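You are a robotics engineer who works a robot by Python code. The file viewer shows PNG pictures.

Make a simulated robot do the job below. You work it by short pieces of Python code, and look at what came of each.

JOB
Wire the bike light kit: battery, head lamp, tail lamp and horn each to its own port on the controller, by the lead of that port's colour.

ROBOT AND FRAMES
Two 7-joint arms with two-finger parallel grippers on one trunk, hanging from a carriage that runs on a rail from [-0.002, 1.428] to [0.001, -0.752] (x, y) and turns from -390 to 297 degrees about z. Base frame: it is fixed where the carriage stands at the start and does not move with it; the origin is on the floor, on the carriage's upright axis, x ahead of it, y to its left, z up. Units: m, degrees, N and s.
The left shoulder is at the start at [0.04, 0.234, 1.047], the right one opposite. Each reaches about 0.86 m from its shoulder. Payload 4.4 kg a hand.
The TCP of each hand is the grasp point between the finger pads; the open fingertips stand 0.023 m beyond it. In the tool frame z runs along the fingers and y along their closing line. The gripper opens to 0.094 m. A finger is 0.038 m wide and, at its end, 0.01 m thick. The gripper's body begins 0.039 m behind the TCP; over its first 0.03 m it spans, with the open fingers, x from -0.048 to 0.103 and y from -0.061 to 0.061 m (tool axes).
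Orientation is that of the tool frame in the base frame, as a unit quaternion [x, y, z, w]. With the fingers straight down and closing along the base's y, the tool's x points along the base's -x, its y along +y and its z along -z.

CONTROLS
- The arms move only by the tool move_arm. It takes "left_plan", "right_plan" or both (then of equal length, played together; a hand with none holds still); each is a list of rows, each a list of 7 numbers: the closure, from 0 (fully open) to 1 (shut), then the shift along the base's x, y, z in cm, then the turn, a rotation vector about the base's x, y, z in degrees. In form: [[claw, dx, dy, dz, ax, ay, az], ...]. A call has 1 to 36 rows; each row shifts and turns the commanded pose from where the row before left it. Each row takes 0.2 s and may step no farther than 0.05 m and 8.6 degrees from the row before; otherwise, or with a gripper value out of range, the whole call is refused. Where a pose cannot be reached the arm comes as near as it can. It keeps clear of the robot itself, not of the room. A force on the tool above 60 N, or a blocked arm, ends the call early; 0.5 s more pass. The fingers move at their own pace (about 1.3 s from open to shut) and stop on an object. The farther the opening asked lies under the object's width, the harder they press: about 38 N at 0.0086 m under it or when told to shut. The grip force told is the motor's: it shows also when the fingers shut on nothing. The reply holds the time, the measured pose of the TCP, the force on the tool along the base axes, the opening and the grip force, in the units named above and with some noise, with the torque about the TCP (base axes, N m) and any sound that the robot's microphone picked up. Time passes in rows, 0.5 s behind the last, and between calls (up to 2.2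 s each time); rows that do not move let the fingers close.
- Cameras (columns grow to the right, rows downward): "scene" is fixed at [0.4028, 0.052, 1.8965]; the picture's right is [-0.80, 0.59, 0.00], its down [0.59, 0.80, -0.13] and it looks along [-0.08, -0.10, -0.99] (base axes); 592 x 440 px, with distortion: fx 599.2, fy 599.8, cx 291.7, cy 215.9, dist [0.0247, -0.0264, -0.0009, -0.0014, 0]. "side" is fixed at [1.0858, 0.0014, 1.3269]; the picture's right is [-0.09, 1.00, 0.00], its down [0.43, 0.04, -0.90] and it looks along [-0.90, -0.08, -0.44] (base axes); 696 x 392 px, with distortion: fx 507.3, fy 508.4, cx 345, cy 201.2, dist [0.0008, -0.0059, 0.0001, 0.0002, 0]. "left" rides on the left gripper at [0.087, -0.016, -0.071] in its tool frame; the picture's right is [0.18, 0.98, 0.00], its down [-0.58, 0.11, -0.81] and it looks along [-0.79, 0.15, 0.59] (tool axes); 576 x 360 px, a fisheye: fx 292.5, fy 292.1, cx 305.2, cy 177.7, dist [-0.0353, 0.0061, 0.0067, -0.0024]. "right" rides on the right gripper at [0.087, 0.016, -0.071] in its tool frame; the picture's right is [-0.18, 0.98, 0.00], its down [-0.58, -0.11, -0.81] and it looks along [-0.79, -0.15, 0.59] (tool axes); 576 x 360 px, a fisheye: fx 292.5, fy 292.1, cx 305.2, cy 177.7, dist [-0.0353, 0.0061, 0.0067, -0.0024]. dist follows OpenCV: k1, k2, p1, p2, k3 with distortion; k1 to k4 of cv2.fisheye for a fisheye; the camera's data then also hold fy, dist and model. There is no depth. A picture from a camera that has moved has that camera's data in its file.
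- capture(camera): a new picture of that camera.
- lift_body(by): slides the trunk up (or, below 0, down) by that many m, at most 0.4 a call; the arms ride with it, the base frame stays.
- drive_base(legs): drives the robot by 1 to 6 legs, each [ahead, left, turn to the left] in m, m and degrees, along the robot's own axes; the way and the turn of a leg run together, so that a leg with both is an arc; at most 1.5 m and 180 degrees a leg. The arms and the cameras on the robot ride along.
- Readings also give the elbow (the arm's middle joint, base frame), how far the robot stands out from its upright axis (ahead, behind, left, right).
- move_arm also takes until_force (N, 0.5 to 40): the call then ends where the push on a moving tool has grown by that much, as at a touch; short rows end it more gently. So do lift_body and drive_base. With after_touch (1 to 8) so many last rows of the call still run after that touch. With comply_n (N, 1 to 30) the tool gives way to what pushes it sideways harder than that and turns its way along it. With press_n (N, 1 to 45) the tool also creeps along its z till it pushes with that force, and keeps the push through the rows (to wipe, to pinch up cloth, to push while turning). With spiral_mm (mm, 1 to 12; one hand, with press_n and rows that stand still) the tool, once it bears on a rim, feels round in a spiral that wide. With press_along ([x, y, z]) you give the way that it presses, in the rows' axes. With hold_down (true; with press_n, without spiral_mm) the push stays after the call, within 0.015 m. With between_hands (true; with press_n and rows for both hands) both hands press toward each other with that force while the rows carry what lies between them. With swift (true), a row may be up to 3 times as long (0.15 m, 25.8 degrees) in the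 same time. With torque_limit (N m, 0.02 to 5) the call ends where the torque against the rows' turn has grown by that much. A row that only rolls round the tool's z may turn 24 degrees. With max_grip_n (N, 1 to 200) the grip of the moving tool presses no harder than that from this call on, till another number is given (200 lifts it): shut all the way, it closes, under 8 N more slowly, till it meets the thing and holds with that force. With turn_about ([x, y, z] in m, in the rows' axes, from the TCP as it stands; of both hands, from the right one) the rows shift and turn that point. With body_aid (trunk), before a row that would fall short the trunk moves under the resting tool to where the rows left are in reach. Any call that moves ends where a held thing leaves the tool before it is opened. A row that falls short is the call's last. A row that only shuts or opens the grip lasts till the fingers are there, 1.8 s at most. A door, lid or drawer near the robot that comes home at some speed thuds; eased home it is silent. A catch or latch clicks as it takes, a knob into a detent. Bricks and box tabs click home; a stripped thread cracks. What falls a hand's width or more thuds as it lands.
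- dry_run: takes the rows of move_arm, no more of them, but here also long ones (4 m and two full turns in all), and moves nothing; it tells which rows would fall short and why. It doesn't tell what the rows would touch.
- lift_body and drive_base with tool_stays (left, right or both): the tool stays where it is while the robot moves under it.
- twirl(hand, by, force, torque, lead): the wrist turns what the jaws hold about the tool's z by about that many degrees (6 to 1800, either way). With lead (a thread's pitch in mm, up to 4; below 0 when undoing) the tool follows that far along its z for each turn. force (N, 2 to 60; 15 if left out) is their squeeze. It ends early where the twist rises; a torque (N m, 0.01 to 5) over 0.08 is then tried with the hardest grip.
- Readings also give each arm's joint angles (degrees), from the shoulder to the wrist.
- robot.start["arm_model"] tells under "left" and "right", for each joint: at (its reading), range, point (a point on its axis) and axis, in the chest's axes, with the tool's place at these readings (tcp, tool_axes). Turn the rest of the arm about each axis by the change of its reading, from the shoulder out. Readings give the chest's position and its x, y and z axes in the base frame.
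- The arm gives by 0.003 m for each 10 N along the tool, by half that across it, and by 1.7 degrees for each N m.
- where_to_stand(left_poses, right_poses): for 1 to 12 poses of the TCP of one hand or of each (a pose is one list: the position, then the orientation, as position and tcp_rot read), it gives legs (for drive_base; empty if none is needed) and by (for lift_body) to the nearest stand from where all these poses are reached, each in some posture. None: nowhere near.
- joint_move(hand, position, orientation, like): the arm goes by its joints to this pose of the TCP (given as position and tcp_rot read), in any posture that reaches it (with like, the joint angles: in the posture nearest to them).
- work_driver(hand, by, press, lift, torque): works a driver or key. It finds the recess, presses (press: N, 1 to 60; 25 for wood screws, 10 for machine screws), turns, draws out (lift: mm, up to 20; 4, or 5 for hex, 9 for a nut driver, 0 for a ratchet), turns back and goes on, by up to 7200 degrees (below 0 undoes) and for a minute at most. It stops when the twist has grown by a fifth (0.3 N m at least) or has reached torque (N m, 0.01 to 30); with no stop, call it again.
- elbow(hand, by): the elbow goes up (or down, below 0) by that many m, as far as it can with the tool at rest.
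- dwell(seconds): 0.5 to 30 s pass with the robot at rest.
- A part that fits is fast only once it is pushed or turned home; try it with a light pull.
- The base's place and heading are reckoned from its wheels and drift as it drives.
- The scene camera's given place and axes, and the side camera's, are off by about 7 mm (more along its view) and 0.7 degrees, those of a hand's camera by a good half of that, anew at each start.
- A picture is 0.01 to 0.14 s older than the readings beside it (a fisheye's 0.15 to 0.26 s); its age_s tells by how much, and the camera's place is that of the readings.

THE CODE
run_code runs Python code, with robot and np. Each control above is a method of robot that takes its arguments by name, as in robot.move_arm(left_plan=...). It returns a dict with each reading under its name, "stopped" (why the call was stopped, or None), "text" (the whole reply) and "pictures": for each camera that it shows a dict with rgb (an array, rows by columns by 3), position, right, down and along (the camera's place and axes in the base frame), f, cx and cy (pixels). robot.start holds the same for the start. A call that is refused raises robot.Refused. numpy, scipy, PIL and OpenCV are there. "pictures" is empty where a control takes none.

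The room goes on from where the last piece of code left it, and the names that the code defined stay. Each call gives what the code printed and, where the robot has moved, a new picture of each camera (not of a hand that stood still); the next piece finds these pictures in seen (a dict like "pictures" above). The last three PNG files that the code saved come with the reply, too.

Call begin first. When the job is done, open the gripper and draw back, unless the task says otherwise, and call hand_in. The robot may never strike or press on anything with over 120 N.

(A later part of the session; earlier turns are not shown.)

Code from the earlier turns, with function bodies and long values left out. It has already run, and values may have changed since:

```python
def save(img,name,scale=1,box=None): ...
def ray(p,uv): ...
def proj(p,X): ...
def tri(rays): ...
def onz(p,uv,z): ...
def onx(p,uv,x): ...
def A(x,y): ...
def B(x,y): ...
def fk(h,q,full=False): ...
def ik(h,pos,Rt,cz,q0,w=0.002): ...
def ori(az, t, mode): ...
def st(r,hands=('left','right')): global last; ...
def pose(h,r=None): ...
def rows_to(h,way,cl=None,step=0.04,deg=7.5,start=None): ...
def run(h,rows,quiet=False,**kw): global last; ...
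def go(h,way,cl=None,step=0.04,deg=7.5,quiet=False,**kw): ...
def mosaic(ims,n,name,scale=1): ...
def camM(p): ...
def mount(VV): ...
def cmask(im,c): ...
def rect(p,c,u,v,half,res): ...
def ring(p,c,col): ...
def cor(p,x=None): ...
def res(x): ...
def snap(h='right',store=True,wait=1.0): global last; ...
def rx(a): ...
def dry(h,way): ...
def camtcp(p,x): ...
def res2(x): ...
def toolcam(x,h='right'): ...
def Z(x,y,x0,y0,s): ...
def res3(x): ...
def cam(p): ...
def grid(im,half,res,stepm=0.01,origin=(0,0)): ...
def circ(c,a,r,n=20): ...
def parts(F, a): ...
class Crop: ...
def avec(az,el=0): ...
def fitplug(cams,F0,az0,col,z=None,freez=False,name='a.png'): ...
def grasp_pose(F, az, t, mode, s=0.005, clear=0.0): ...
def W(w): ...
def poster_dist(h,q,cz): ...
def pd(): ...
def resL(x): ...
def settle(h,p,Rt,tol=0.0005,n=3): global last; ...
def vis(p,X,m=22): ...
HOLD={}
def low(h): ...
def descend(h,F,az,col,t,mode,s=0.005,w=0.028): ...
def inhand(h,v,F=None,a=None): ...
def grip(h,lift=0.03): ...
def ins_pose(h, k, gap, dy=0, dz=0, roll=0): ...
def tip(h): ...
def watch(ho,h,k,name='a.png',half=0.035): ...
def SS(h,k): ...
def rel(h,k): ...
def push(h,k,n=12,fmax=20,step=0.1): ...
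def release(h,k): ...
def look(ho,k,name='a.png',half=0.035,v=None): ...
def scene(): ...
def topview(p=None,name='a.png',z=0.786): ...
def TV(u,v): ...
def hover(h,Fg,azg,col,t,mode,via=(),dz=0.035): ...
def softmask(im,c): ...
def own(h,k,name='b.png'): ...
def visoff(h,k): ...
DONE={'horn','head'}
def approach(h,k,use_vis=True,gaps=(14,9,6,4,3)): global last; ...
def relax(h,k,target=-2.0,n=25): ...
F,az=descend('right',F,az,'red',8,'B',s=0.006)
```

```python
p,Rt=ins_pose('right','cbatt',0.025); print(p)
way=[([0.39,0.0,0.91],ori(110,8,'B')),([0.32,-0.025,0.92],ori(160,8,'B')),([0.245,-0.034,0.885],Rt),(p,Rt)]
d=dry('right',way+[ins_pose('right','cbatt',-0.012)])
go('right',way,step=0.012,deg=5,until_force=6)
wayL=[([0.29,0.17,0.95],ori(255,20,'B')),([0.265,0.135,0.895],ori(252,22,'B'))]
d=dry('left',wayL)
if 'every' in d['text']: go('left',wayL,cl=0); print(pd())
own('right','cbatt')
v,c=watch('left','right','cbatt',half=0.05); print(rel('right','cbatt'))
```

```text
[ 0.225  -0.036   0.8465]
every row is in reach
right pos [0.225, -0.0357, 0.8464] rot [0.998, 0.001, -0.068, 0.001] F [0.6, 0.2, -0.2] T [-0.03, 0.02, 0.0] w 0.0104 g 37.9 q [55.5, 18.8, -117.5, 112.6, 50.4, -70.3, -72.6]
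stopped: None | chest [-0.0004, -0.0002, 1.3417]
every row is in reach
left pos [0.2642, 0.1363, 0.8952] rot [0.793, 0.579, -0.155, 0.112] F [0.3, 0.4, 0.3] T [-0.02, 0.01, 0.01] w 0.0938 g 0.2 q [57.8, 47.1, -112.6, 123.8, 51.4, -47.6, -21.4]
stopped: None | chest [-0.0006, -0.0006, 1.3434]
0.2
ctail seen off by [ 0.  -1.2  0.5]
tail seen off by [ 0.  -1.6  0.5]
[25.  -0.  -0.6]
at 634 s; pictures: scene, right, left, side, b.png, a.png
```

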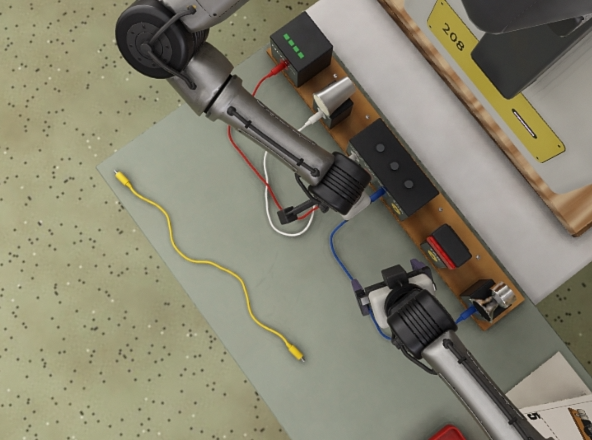

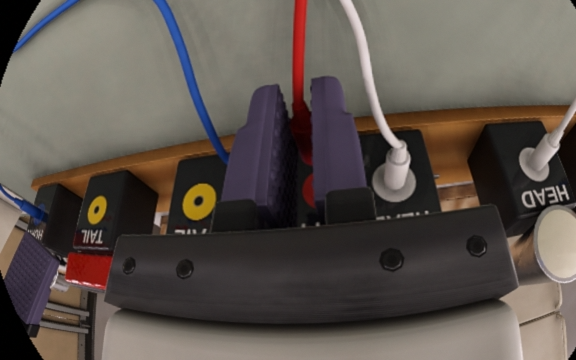

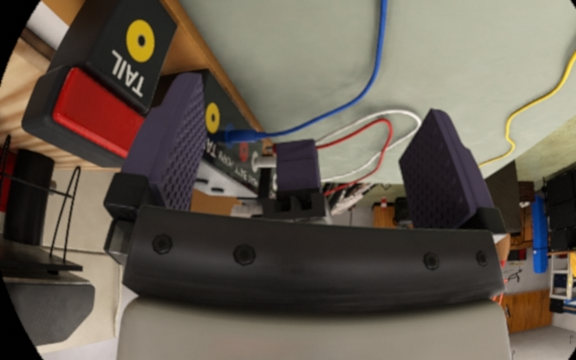

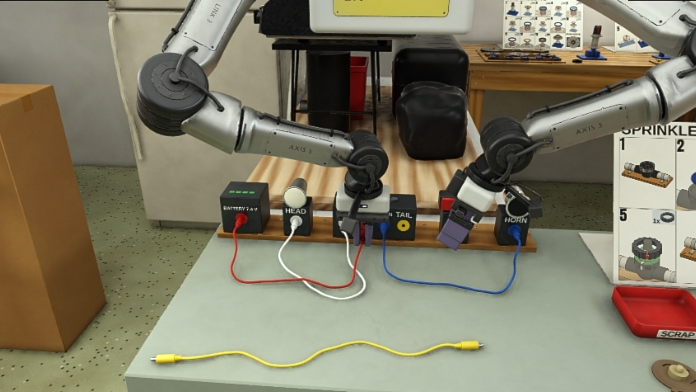

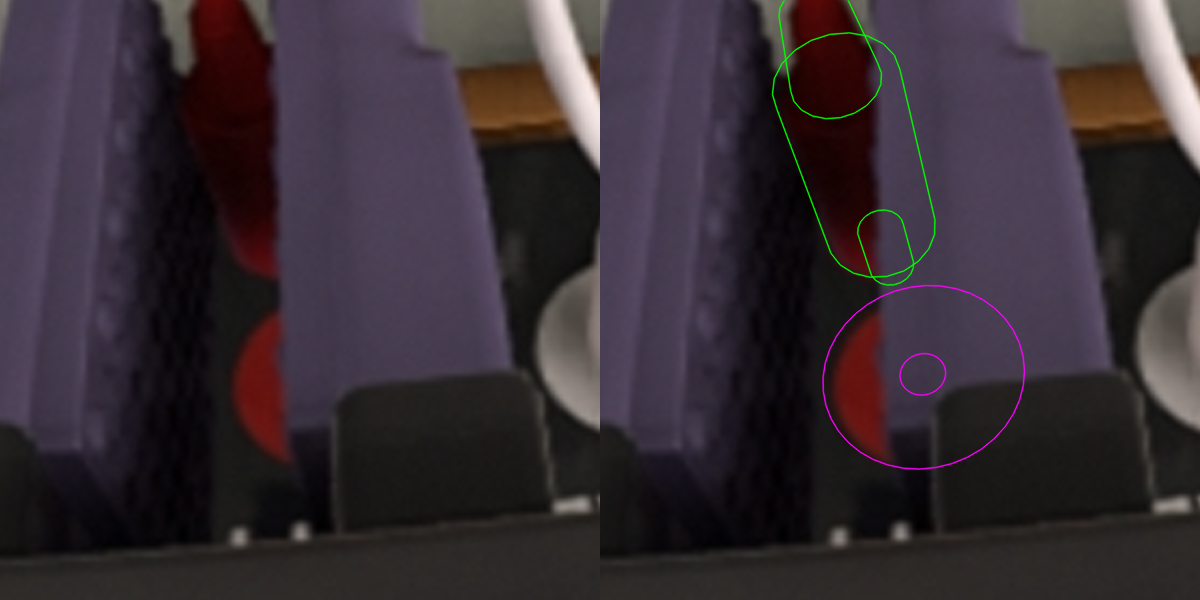

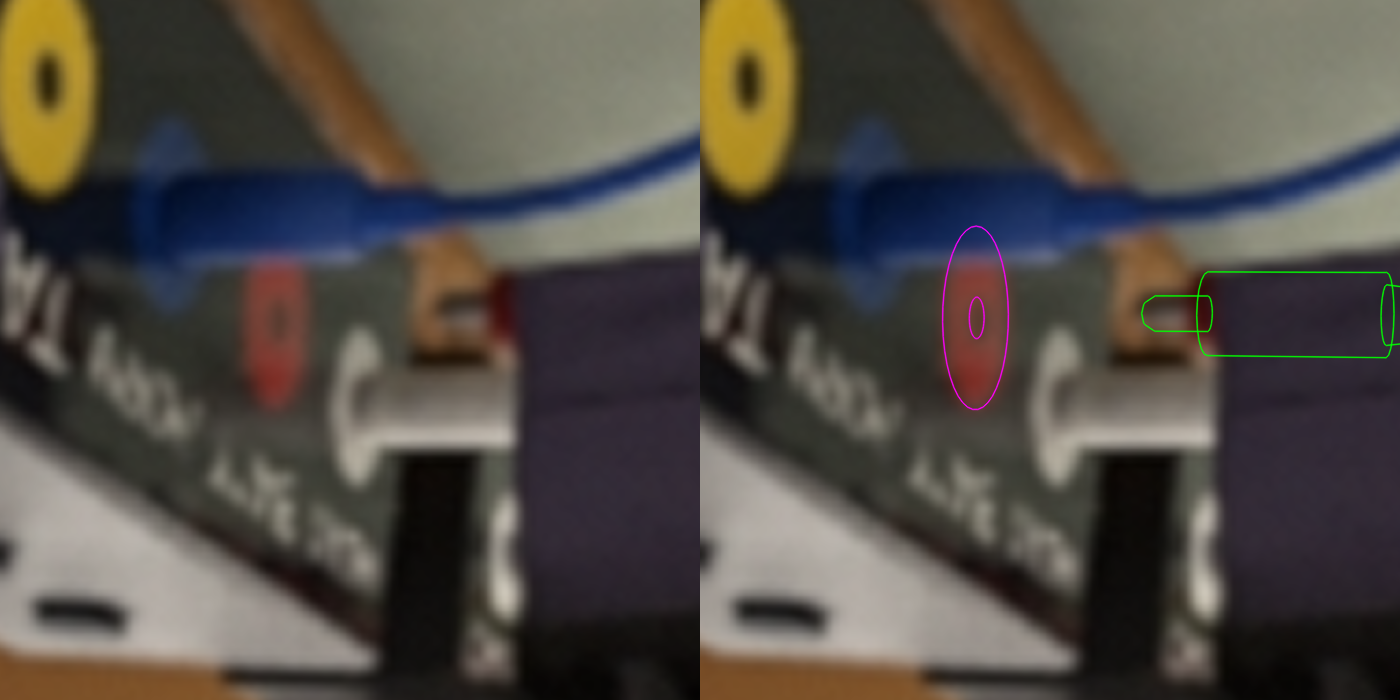

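```python
approach('right','cbatt',gaps=(17,11,7))
v,c=watch('left','right','cbatt',half=0.04)
```

```text
gap [25.   1.4 -1.4] rings 2 [ 0.  -1.5  0.8]
gap [18.2 -1.1  1. ] rings 2 [ 0.  -0.6 -0.2]
gap [10.9 -0.5  0.8] rings 2 [ 0.  -0.6 -0.9]
final [7.  0.9 0. ]
right pos [0.2009, -0.0357, 0.8472] rot [0.998, 0.0, -0.07, 0.001] F [0.8, -1.4, 3.1] T [-0.08, 0.09, 0.07] w 0.0104 g 38.3 q [53.6, 18.5, -118.6, 114.8, 47.5, -71.8, -69.4]
stopped: stopped in row 9 (right hand): the force on the tool changed by as much as was asked; the commanded pose now lies on the row's line, as far along as the tool got | chest [-0.0004, -0.0008, 1.3433]
at resistance [0.9 0.2 0.7] [0.8, -1.4, 3.1] [-0.08, 0.09, 0.07]
at 643 s; pictures: scene, right, side, a.png
```

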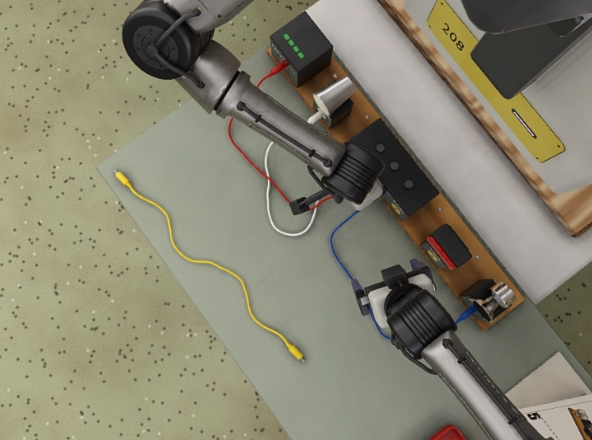

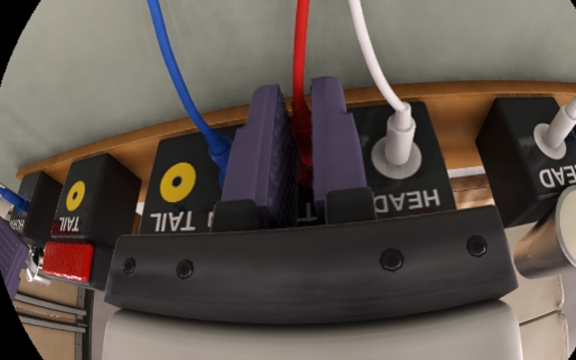

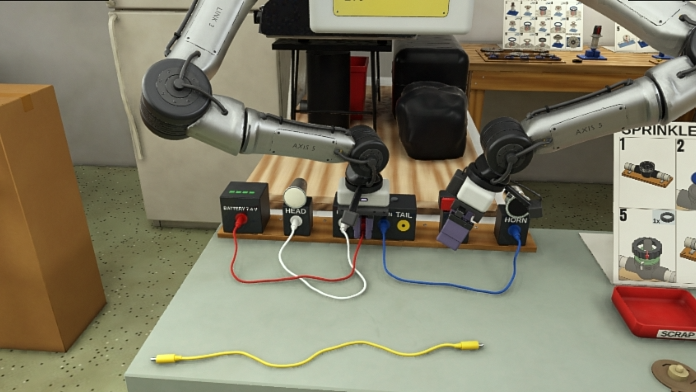

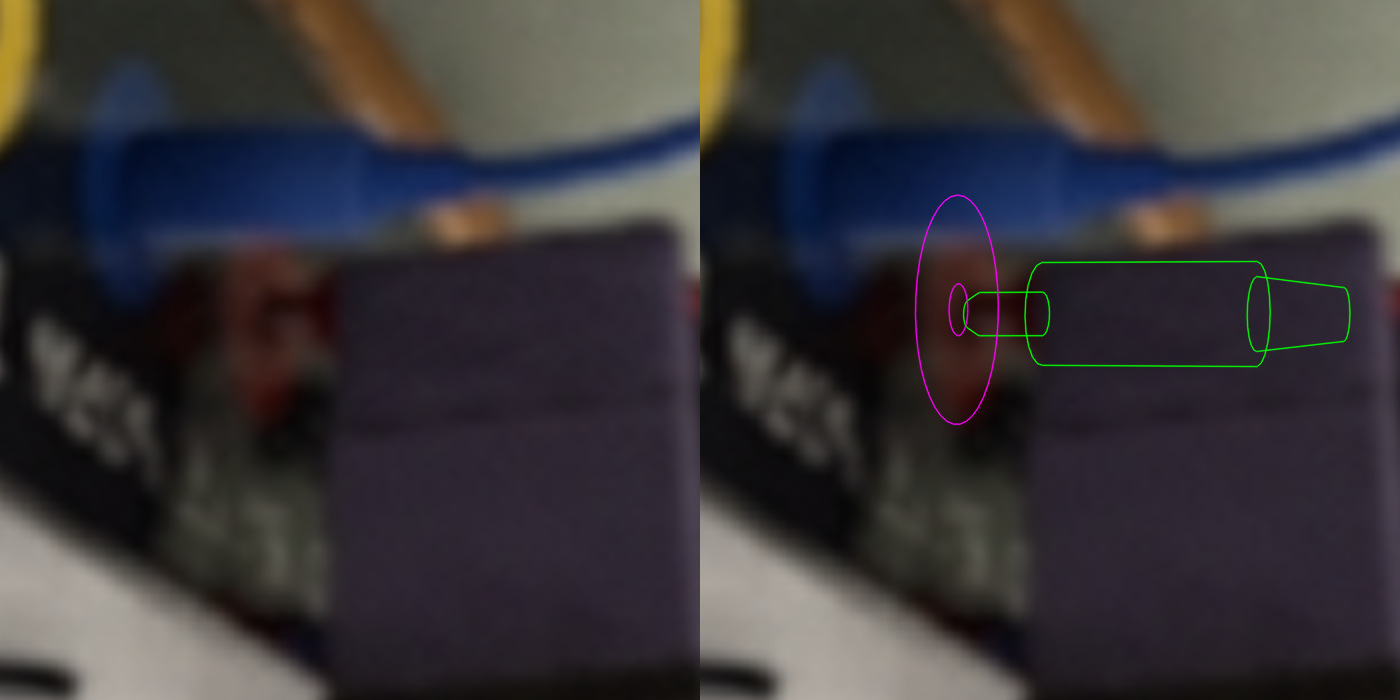

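```python
r=push('right','cbatt',24,15)
```

```text
[0.9 0.3 0.7] [1.1, -1.8, 2.9] [0.01, 0.09, 0.04] 0.0104
[0.9 0.1 0.7] [2.3, -2.3, 1.5] [-0.02, 0.01, 0.1] 0.0104
[0.9 0.1 0.7] [2.5, -1.1, 1.3] [-0.04, 0.0, 0.06] 0.0104
[-0.8 -0.2  0.2] [4.7, -2.3, 3.1] [-0.03, 0.05, 0.08] 0.0104
[-0.8 -0.2  0.2] [4.6, -2.4, 2.6] [0.01, 0.01, 0.07] 0.0104
[-1.8 -0.5 -1.1] [4.9, -1.9, 2.1] [-0.03, 0.07, 0.07] 0.0104
[-2.1 -0.6 -1.1] [6.3, -1.7, 3.2] [-0.07, -0.03, 0.07] 0.0104
[-1.1 -0.3 -0.3] [7.4, -2.3, 2.6] [-0.03, -0.05, 0.1] 0.0104
[-1.4 -0.4 -0.3] [7.8, -0.7, 2.6] [-0.06, -0.07, 0.04] 0.0104
[-2.3 -0.3  1.4] [8.9, -1.2, 2.6] [0.01, -0.11, 0.07] 0.0104
[-2.8 -0.2  1.5] [10.8, -3.6, 1.7] [-0.07, -0.1, 0.1] 0.0104
[-3.4 -0.4 -0.5] [10.6, -2.1, 1.4] [-0.03, -0.13, 0.12] 0.0104
  >> heard: snap
[-6.7 -0.7  0.5] [7.1, -1.8, 2.4] [-0.08, -0.1, 0.11] 0.0104
[-6.2 -0.1  0.7] [8.2, -3.9, 1.8] [-0.08, -0.08, 0.13] 0.0104
[-6.3 -0.2  0.7] [9.1, -2.1, 2.6] [-0.08, -0.11, 0.02] 0.0104
[-6.3 -0.1  0.6] [11.5, -2.8, 2.0] [-0.05, -0.16, 0.1] 0.0104
[-6.4 -0.2  0.7] [13.1, -3.2, 1.5] [-0.04, -0.19, 0.1] 0.0104
[-6.4 -0.2  0.7] [13.6, -4.7, 2.3] [-0.08, -0.17, 0.13] 0.0104
[-6.3 -0.2  0.7] [15.1, -3.1, 4.1] [-0.08, -0.18, 0.08] 0.0104
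at 660 s; pictures: scene, right, left, side
```

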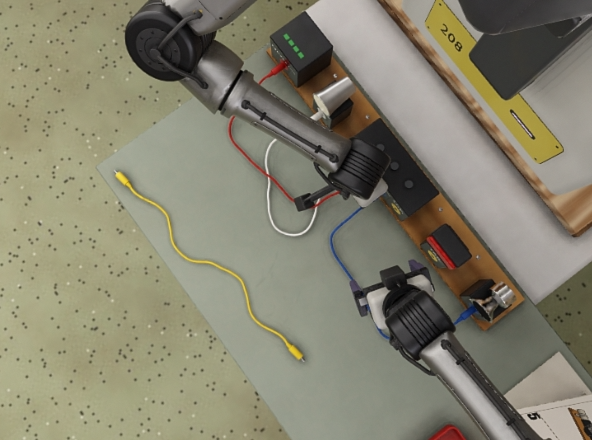

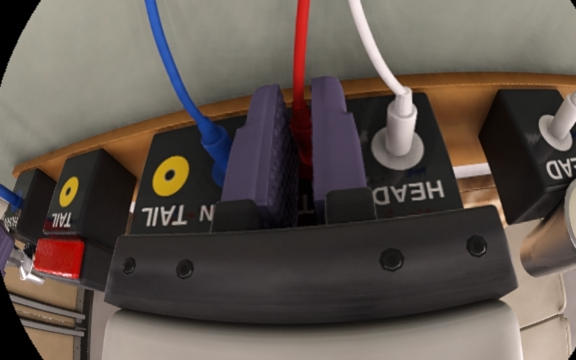

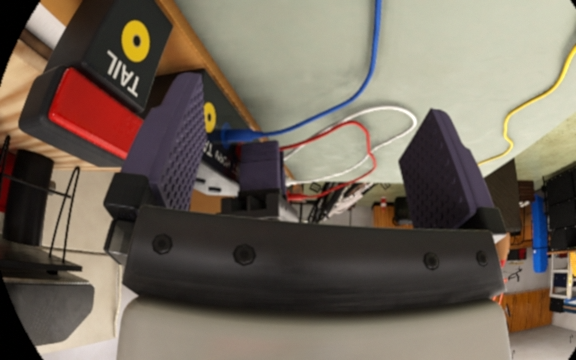

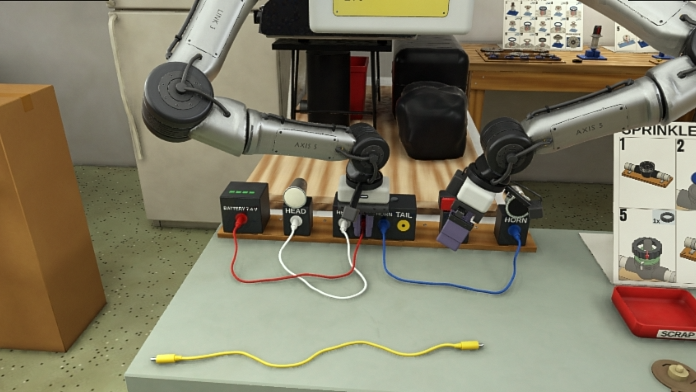

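```python
relax('right','cbatt')
release('right','cbatt'); DONE.add('cbatt')
go('right',[([0.29,-0.17,0.97],ori(120,15,'B'))],cl=0)
_=look('left','cbatt',name='d.png')
F,az=hover('left',TV(958,632)+[0.002,0.002,0],96,'yellow',10,'F',via=[([0.34,0.135,0.93],ori(96,0,'F'))])
```

```text
pull test -6.3 [-6.2 -0.2  0.6] [-3.4, -2.0, 2.2]
before opening [0.8, -3.1, 4.1]
right pos [0.2577, -0.0348, 0.9241] rot [0.998, 0.002, -0.069, 0.003] F [0.5, -0.9, -0.6] T [-0.01, 0.01, 0.04] w 0.0213 g 0.0 q [63.3, 20.5, -112.2, 120.1, 59.4, -75.9, -73.1]
stopped: None | chest [0.0001, -0.0014, 1.3436]
right pos [0.289, -0.1706, 0.969] rot [0.856, -0.5, -0.113, -0.069] F [-1.0, 0.6, 0.4] T [-0.01, 0.01, 0.0] w 0.0941 g 0.0 q [59.0, 53.7, -99.4, 131.5, 62.3, -65.7, -39.0]
stopped: None | chest [0.0001, -0.0014, 1.3436]
every row is in reach
left pos [0.465, 0.1286, 0.8412] rot [0.665, 0.742, 0.058, -0.065] F [0.8, 0.1, 0.2] T [0.0, 0.01, -0.02] w 0.0285 g 0.2 q [61.7, 23.2, -106.7, 83.2, 61.8, -71.0, -12.0]
stopped: None | chest [0.0007, 0.0004, 1.3452]
poster 0.26
[0.4596 0.1523 0.7861] 98.1
at 687 s; pictures: scene, right, left, side, d.png, c.png
```

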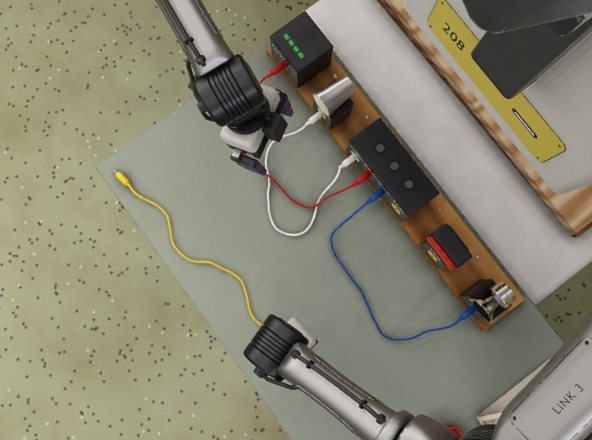

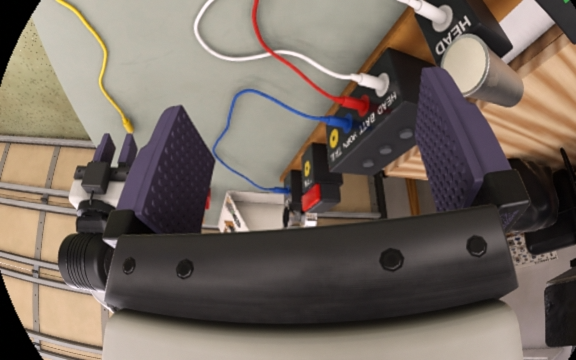

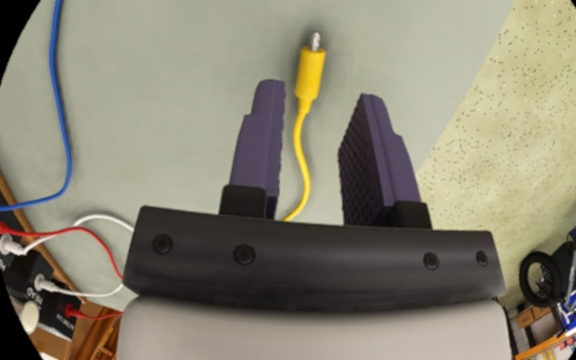

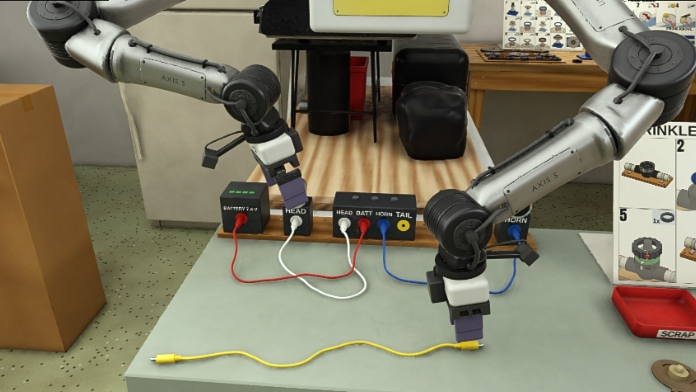

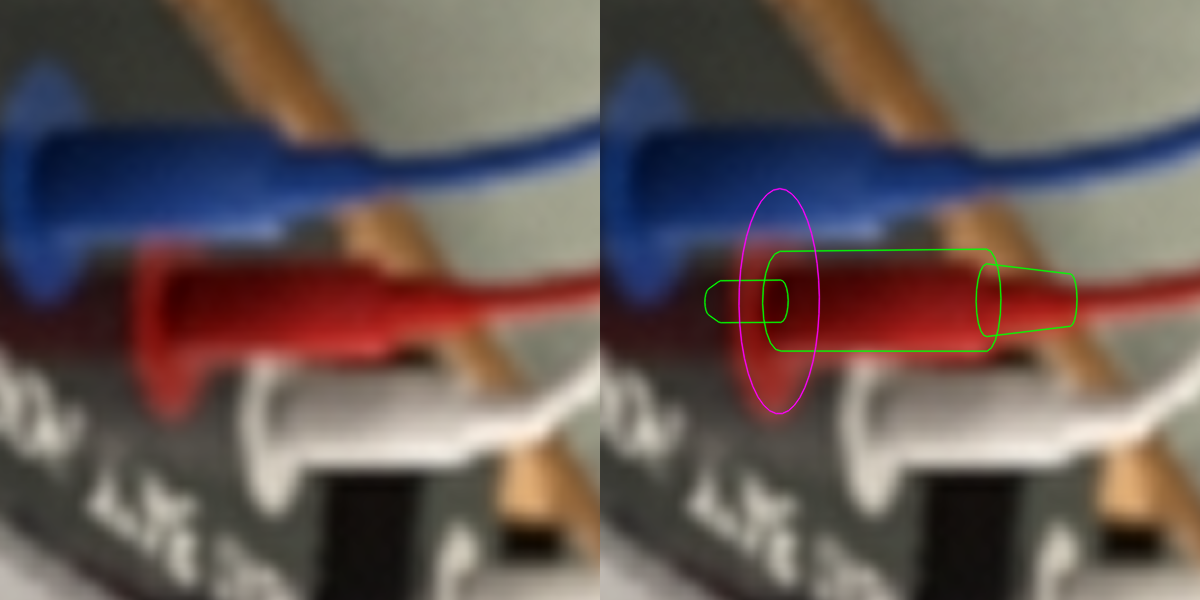

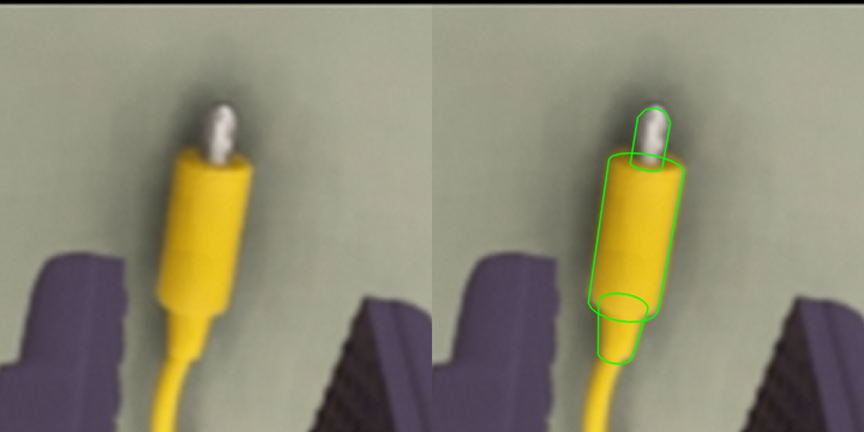

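```python
F,az=descend('left',F,az,'yellow',10,'F',s=0.006)
if abs(HOLD['left']['F'][1])<0.003 and low('left')<0.782: grip('left',0.045)
```

```text
refit [0.4605 0.1525 0.7861] 98.3
settle [-0.7314 -0.8151 -0.7499]
left pos [0.4642, 0.1239, 0.8057] rot [0.652, 0.753, 0.061, -0.063] F [0.1, 0.1, 0.2] T [0.01, 0.01, -0.04] w 0.0285 g 0.3 q [58.2, 20.6, -106.6, 77.2, 59.9, -68.3, -11.6]
stopped: stopped in row 7 (left hand): the force on the tool changed by as much as was asked; the commanded pose now lies on the row's line, as far along as the tool got | chest [0.0008, 0.0002, 1.3451]
lowest 0.7797 F [0.2, 0.5, 0.7]
in tool [ 0.0262 -0.0003  0.0251] [0.9844 0.0008 0.1758] sticks out 0.0075
left pos [0.4642, 0.1239, 0.8057] rot [0.652, 0.753, 0.062, -0.063] F [-1.2, 0.1, -1.2] T [0.0, -0.01, 0.01] w 0.0103 g 37.8 q [58.2, 20.5, -106.6, 77.2, 59.9, -68.3, -11.6]
stopped: None | chest [0.0008, 0.0002, 1.3452]
left pos [0.4627, 0.1237, 0.8504] rot [0.652, 0.753, 0.062, -0.063] F [0.3, 0.3, 0.3] T [0.03, 0.0, 0.0] w 0.0103 g 37.7 q [61.7, 23.6, -105.2, 85.3, 60.9, -73.1, -9.3]
stopped: None | chest [0.0008, 0.0002, 1.3452]
at 700 s; pictures: scene, left, side, a.png, b.png
```

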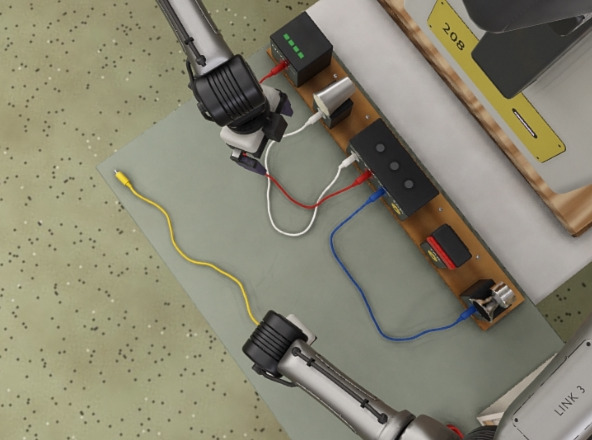

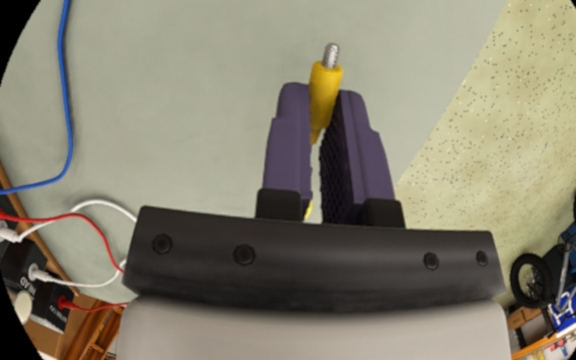

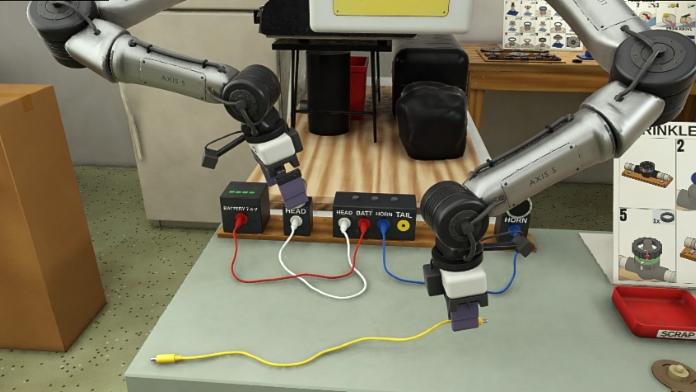

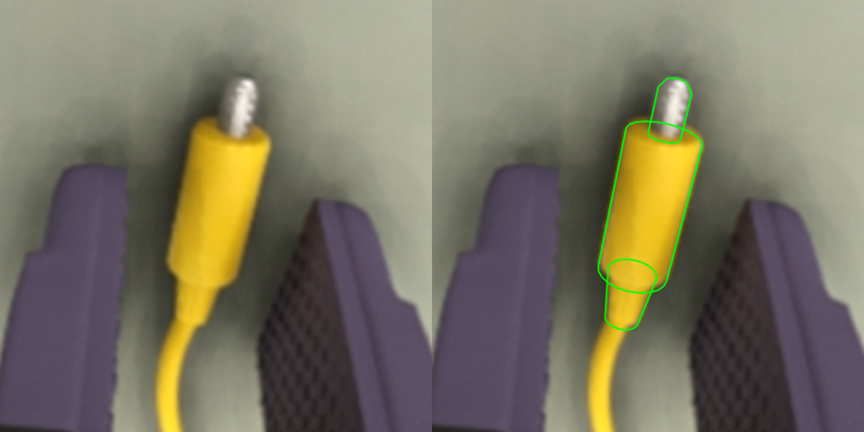

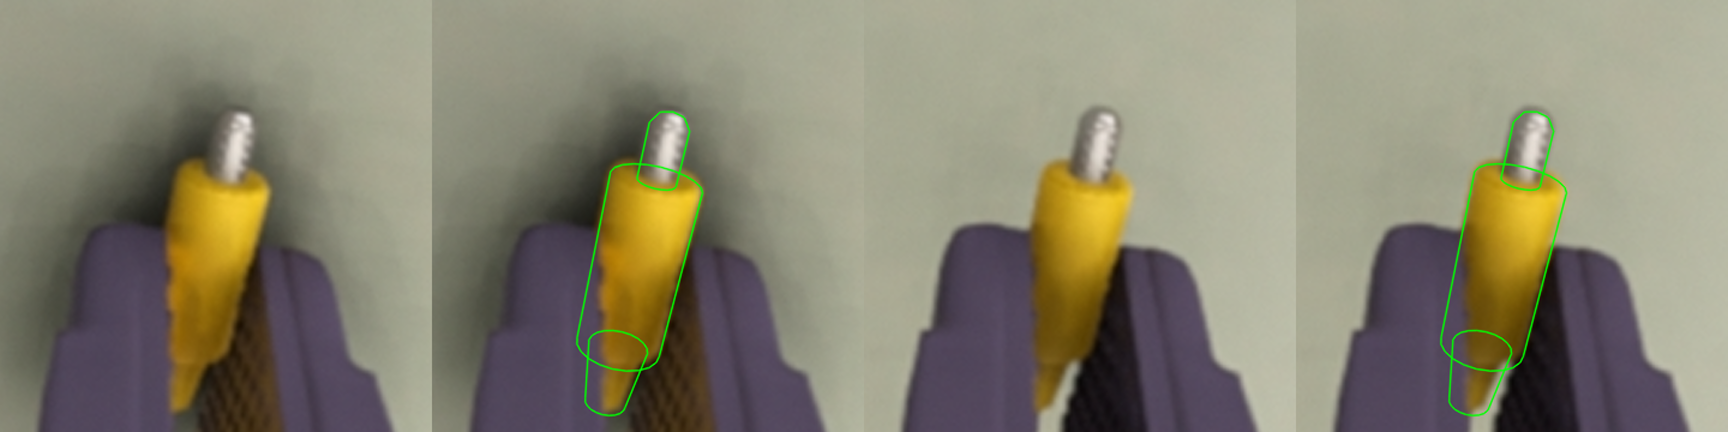

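```python
p,Rt=ins_pose('left','tail',0.025); print(p)
way=[([0.44,0.21,0.87],ori(120,10,'F')),([0.35,0.19,0.88],ori(170,10,'F')),([0.26,0.15,0.865],Rt),(p,Rt)]
d=dry('left',way+[ins_pose('left','tail',-0.012)])
for w in way:
    r=go('left',[w],step=0.012,deg=5,until_force=6,quiet=True); print(pd(),r['left_ft_force'])
    if r['stopped'] or pd()<0.1: break
wayR=[([0.27,-0.06,0.94],ori(112,20,'B')),([0.265,-0.02,0.90],ori(110,22,'B'))]
d=dry('right',wayR)
if 'every' in d['text']: go('right',wayR)
v,c=watch('right','left','tail',half=0.05); print(rel('left','tail'))
v=snap('left',store=False); save(inhand('left',v),'b.png')
```

```text
[0.2298 0.149  0.8475]
every row is in reach
0.237 [-0.1, -0.6, -0.2]
0.198 [0.0, 0.6, -0.2]
0.16 [-0.3, 0.2, 0.5]
0.143 [0.0, 0.0, -1.8]
every row is in reach
right pos [0.2645, -0.0206, 0.9004] rot [0.805, -0.562, -0.156, -0.108] F [-0.4, 0.7, -0.3] T [0.0, -0.02, -0.01] w 0.0941 g 0.1 q [46.5, 30.8, -97.6, 118.3, 49.9, -62.8, -19.4]
stopped: None | chest [-0.0004, 0.0006, 1.346]
[23.5  0.7 -0.4]
at 718 s; pictures: scene, right, left, side, a.png, b.png
```

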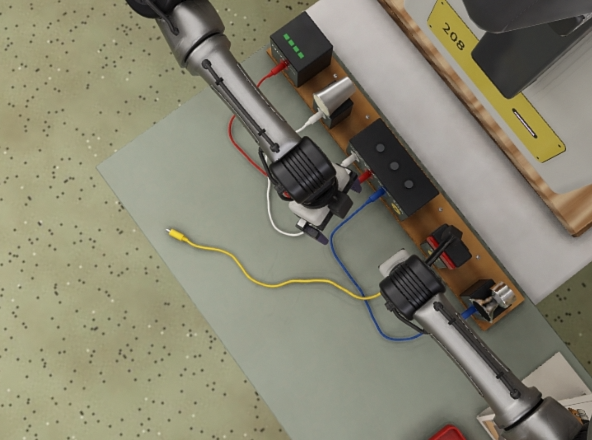

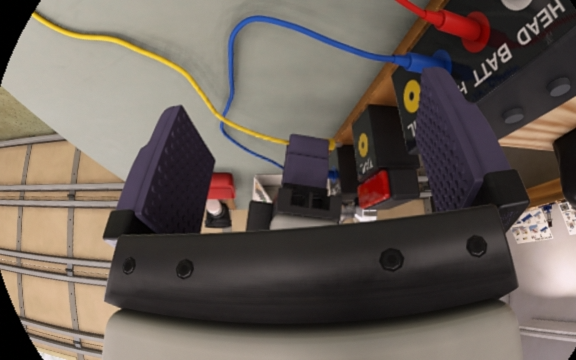

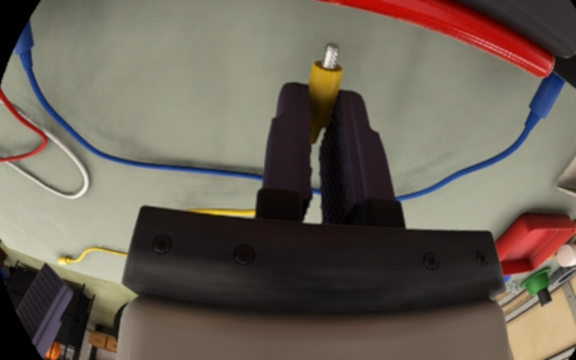

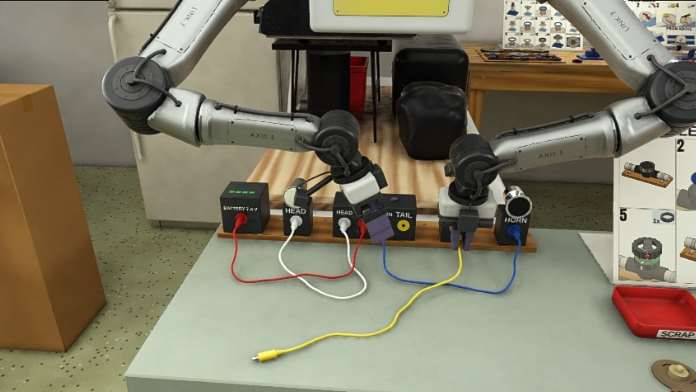

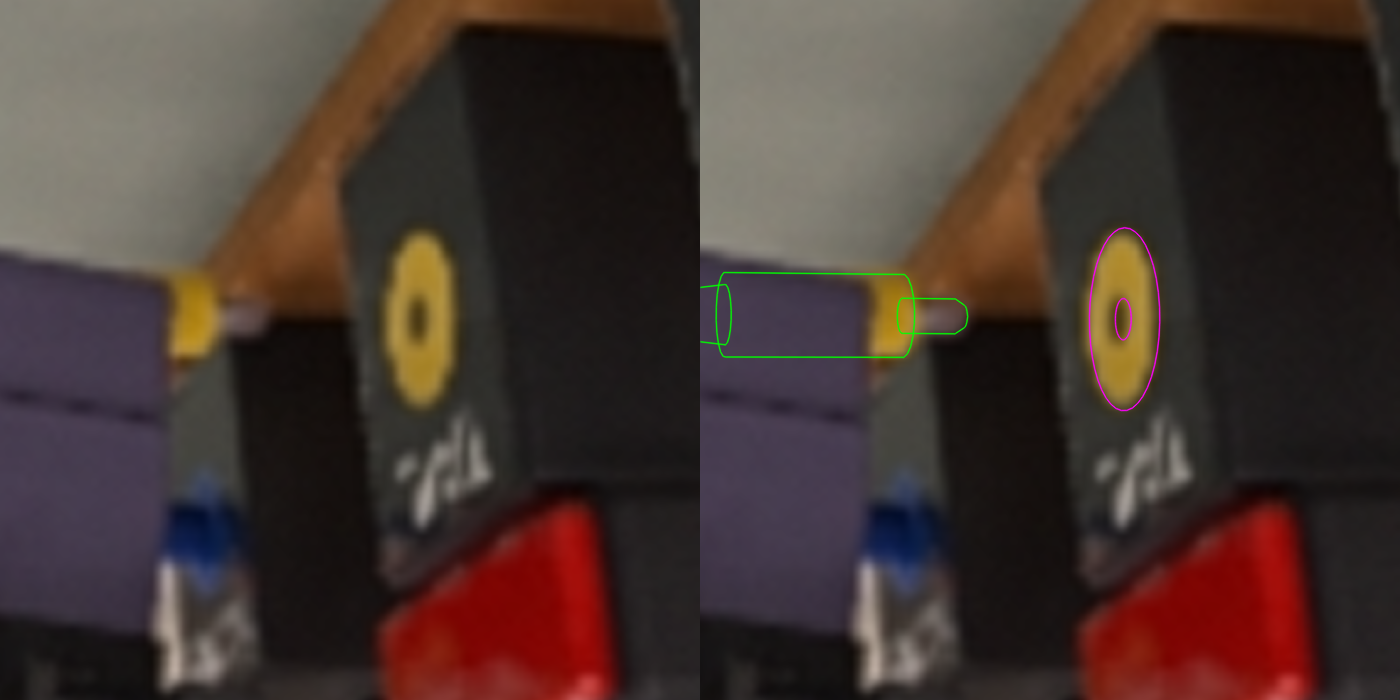

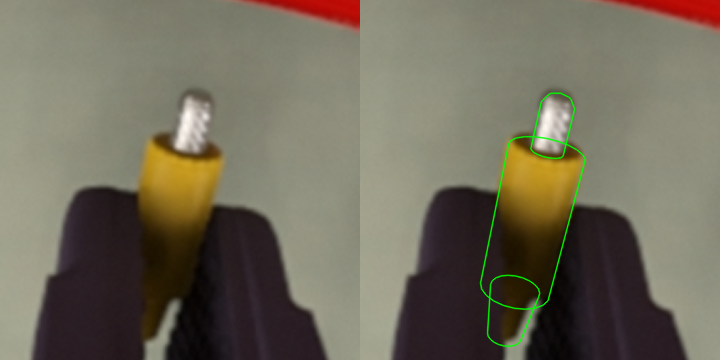

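```python
approach('left','tail',use_vis=False,gaps=(16,10,6)); print(pd())
v,c=watch('right','left','tail',half=0.04)
```

```text
gap [23.5  0.7 -0.4] rings 0 [0. 0. 0.]
gap [15.8  1.  -0.4] rings 0 [0. 0. 0.]
gap [10.   0.  -0.8] rings 0 [0. 0. 0.]
final [ 6.8 -0.4  1.5]
left pos [0.2014, 0.1496, 0.8481] rot [-0.001, 0.996, -0.002, -0.084] F [1.5, -1.8, 0.3] T [-0.06, -0.02, 0.05] w 0.0103 g 38.3 q [37.6, 42.0, -100.0, 122.2, 41.3, -77.1, 89.1]
stopped: stopped in row 13 (left hand): the force on the tool changed by as much as was asked; the commanded pose now lies on the row's line, as far along as the tool got | chest [-0.0002, 0.0004, 1.3459]
at resistance [-3.2  0.4  0.2] [1.5, -1.8, 0.3] [-0.06, -0.02, 0.05]
0.127
at 727 s; pictures: scene, left, side, a.png
```

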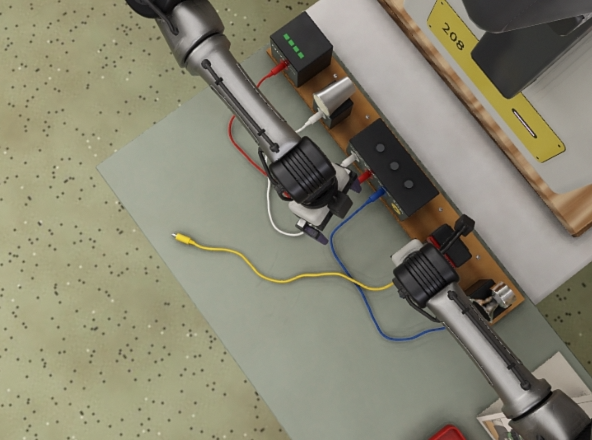

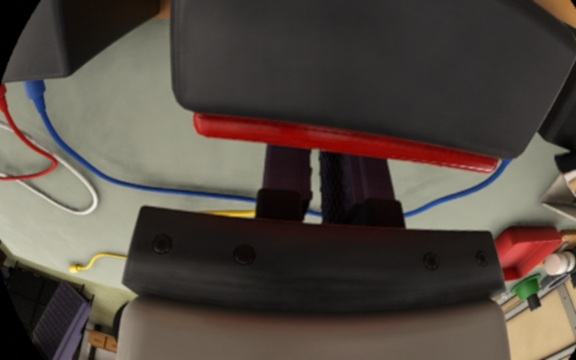

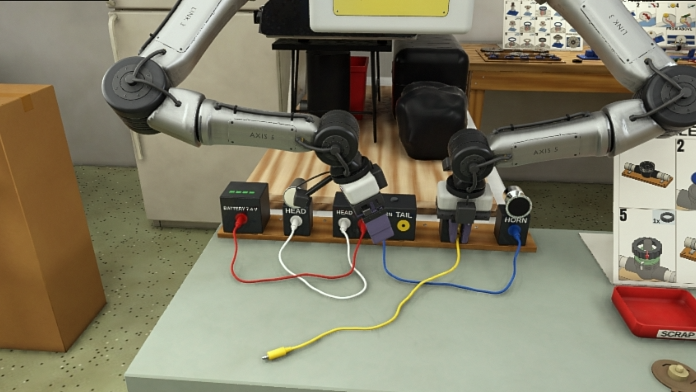

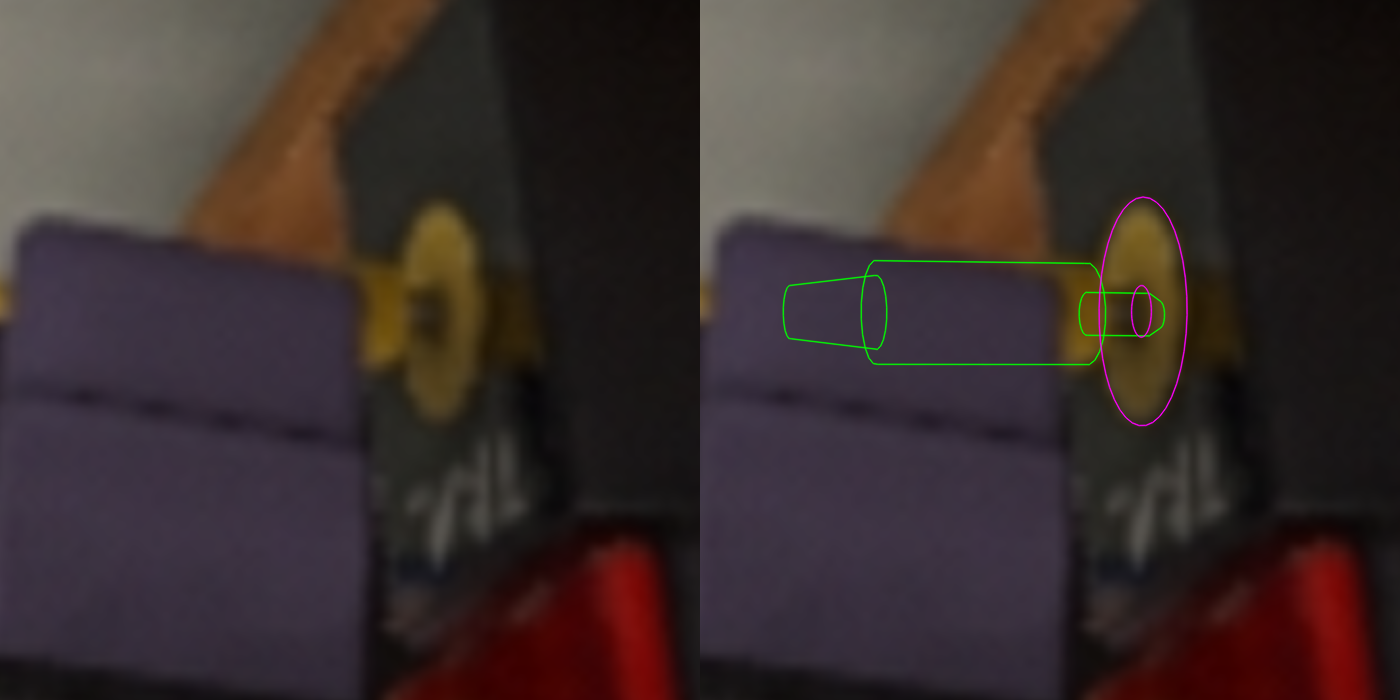

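```python
r=push('left','tail',20,15); print(pd())
```

```text
[-3.2  0.3  0.2] [3.3, -1.3, -1.0] [-0.01, -0.07, 0.02] 0.0103
[-3.2  0.3  0.2] [4.7, -0.7, -0.5] [-0.02, -0.09, 0.08] 0.0103
[-3.5  0.3  0.1] [4.6, -1.1, -1.0] [-0.02, -0.15, 0.03] 0.0103
[-4.4 -1.2  0.6] [6.5, -2.8, -0.8] [-0.01, -0.17, 0.02] 0.0103
[-4.8 -1.2  0.7] [8.5, -0.7, -1.4] [-0.01, -0.19, -0.02] 0.0103
[-4.  -0.2  0.8] [9.2, -1.2, -2.6] [-0.02, -0.22, 0.05] 0.0103
[-4.2 -0.1  0.8] [9.5, -1.1, -1.9] [-0.05, -0.23, 0.03] 0.0103
[-5.3 -0.7  1. ] [11.0, -0.4, -1.4] [-0.05, -0.25, 0.05] 0.0103
[-5.5 -0.7  1.1] [10.8, -0.4, -2.3] [-0.02, -0.29, 0.07] 0.0103
  >> heard: snap
[-8.  -1.1  0.4] [8.4, -3.1, -2.4] [-0.01, -0.2, 0.05] 0.0103
[-8.7  0.2  0.5] [7.9, -1.7, -1.8] [-0.04, -0.2, 0.05] 0.0103
[-9.   0.2  0.4] [8.7, -1.7, -0.6] [-0.02, -0.24, 0.04] 0.0103
[-9.   0.2  0.4] [11.3, -0.5, -2.2] [0.01, -0.24, 0.01] 0.0103
[-9.1  0.2  0.4] [12.6, -0.6, -1.6] [-0.02, -0.29, 0.05] 0.0103
[-9.   0.3  0.4] [13.8, -1.8, -3.4] [-0.01, -0.31, 0.02] 0.0103
[-9.   0.3  0.4] [16.7, -1.4, 0.0] [-0.04, -0.28, 0.07] 0.0103
0.12
at 741 s; pictures: scene, right, left, side
```

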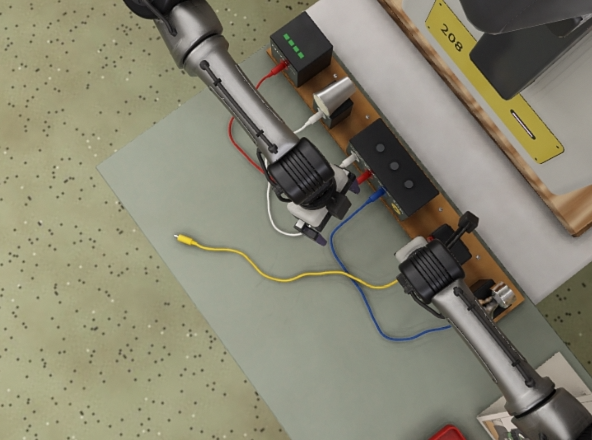

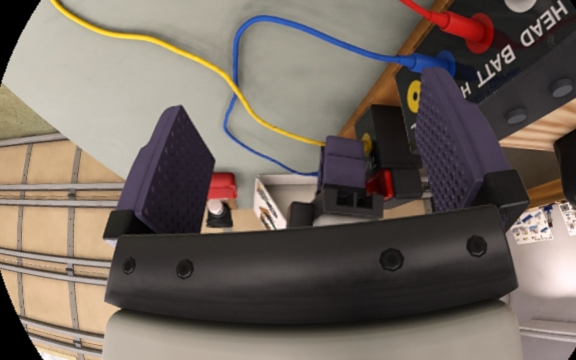

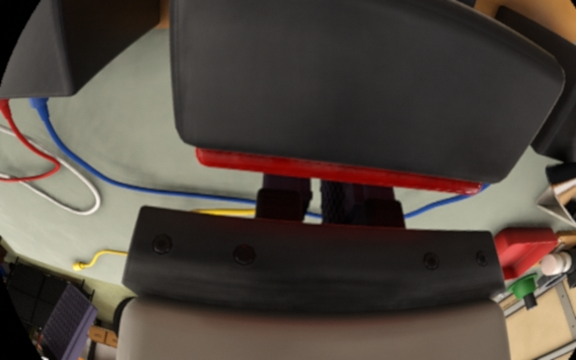

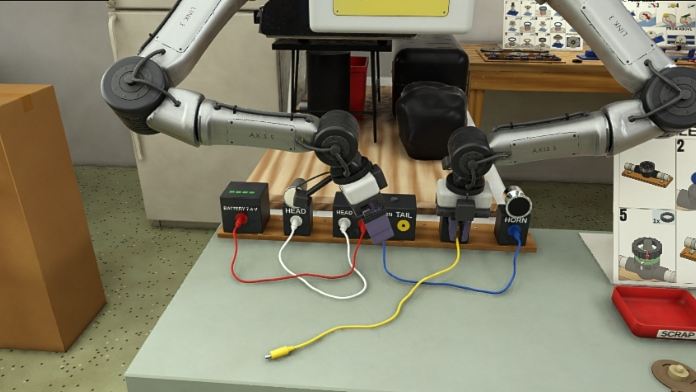

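```python
relax('left','tail')
release('left','tail'); DONE.add('tail')
go('left',[([0.36,0.30,1.08],ori(262,10,'B'))],cl=0); print(pd())
_=look('right','tail')
go('right',[([0.30,-0.12,0.98],ori(100,10,'B')),([0.36,-0.33,1.02],ori(280,0,'F'))])
sc=topview(name='b.png')
```

```text
pull test -9.0 [-8.6 -0.8  0.5] [-2.1, 0.3, 0.9]
before opening [1.6, -1.4, -1.2]
left pos [0.2591, 0.1499, 0.9255] rot [-0.003, 0.996, 0.0, -0.087] F [0.3, -0.3, 0.0] T [0.01, 0.0, 0.01] w 0.0223 g 0.0 q [46.8, 43.6, -93.7, 127.6, 54.5, -84.2, 86.9]
stopped: None | chest [-0.0008, 0.0005, 1.3454]
left pos [0.36, 0.2992, 1.0817] rot [0.753, 0.652, -0.065, 0.055] F [-0.4, -0.4, -0.4] T [0.01, 0.0, -0.02] w 0.0936 g 0.0 q [72.4, 73.1, -90.3, 130.6, 81.5, -73.1, -41.0]
stopped: None | chest [0.0008, 0.0007, 1.3459]
0.27
right pos [0.3587, -0.3298, 1.0172] rot [0.765, -0.644, 0.0, 0.001] F [-0.9, 0.4, 0.9] T [-0.02, -0.01, 0.0] w 0.0941 g 0.1 q [62.3, 71.6, -89.7, 126.7, 67.0, -74.8, -41.5]
stopped: None | chest [0.0006, 0.0008, 1.3459]
at 766 s; pictures: scene, right, left, side, a.png, b.png
```

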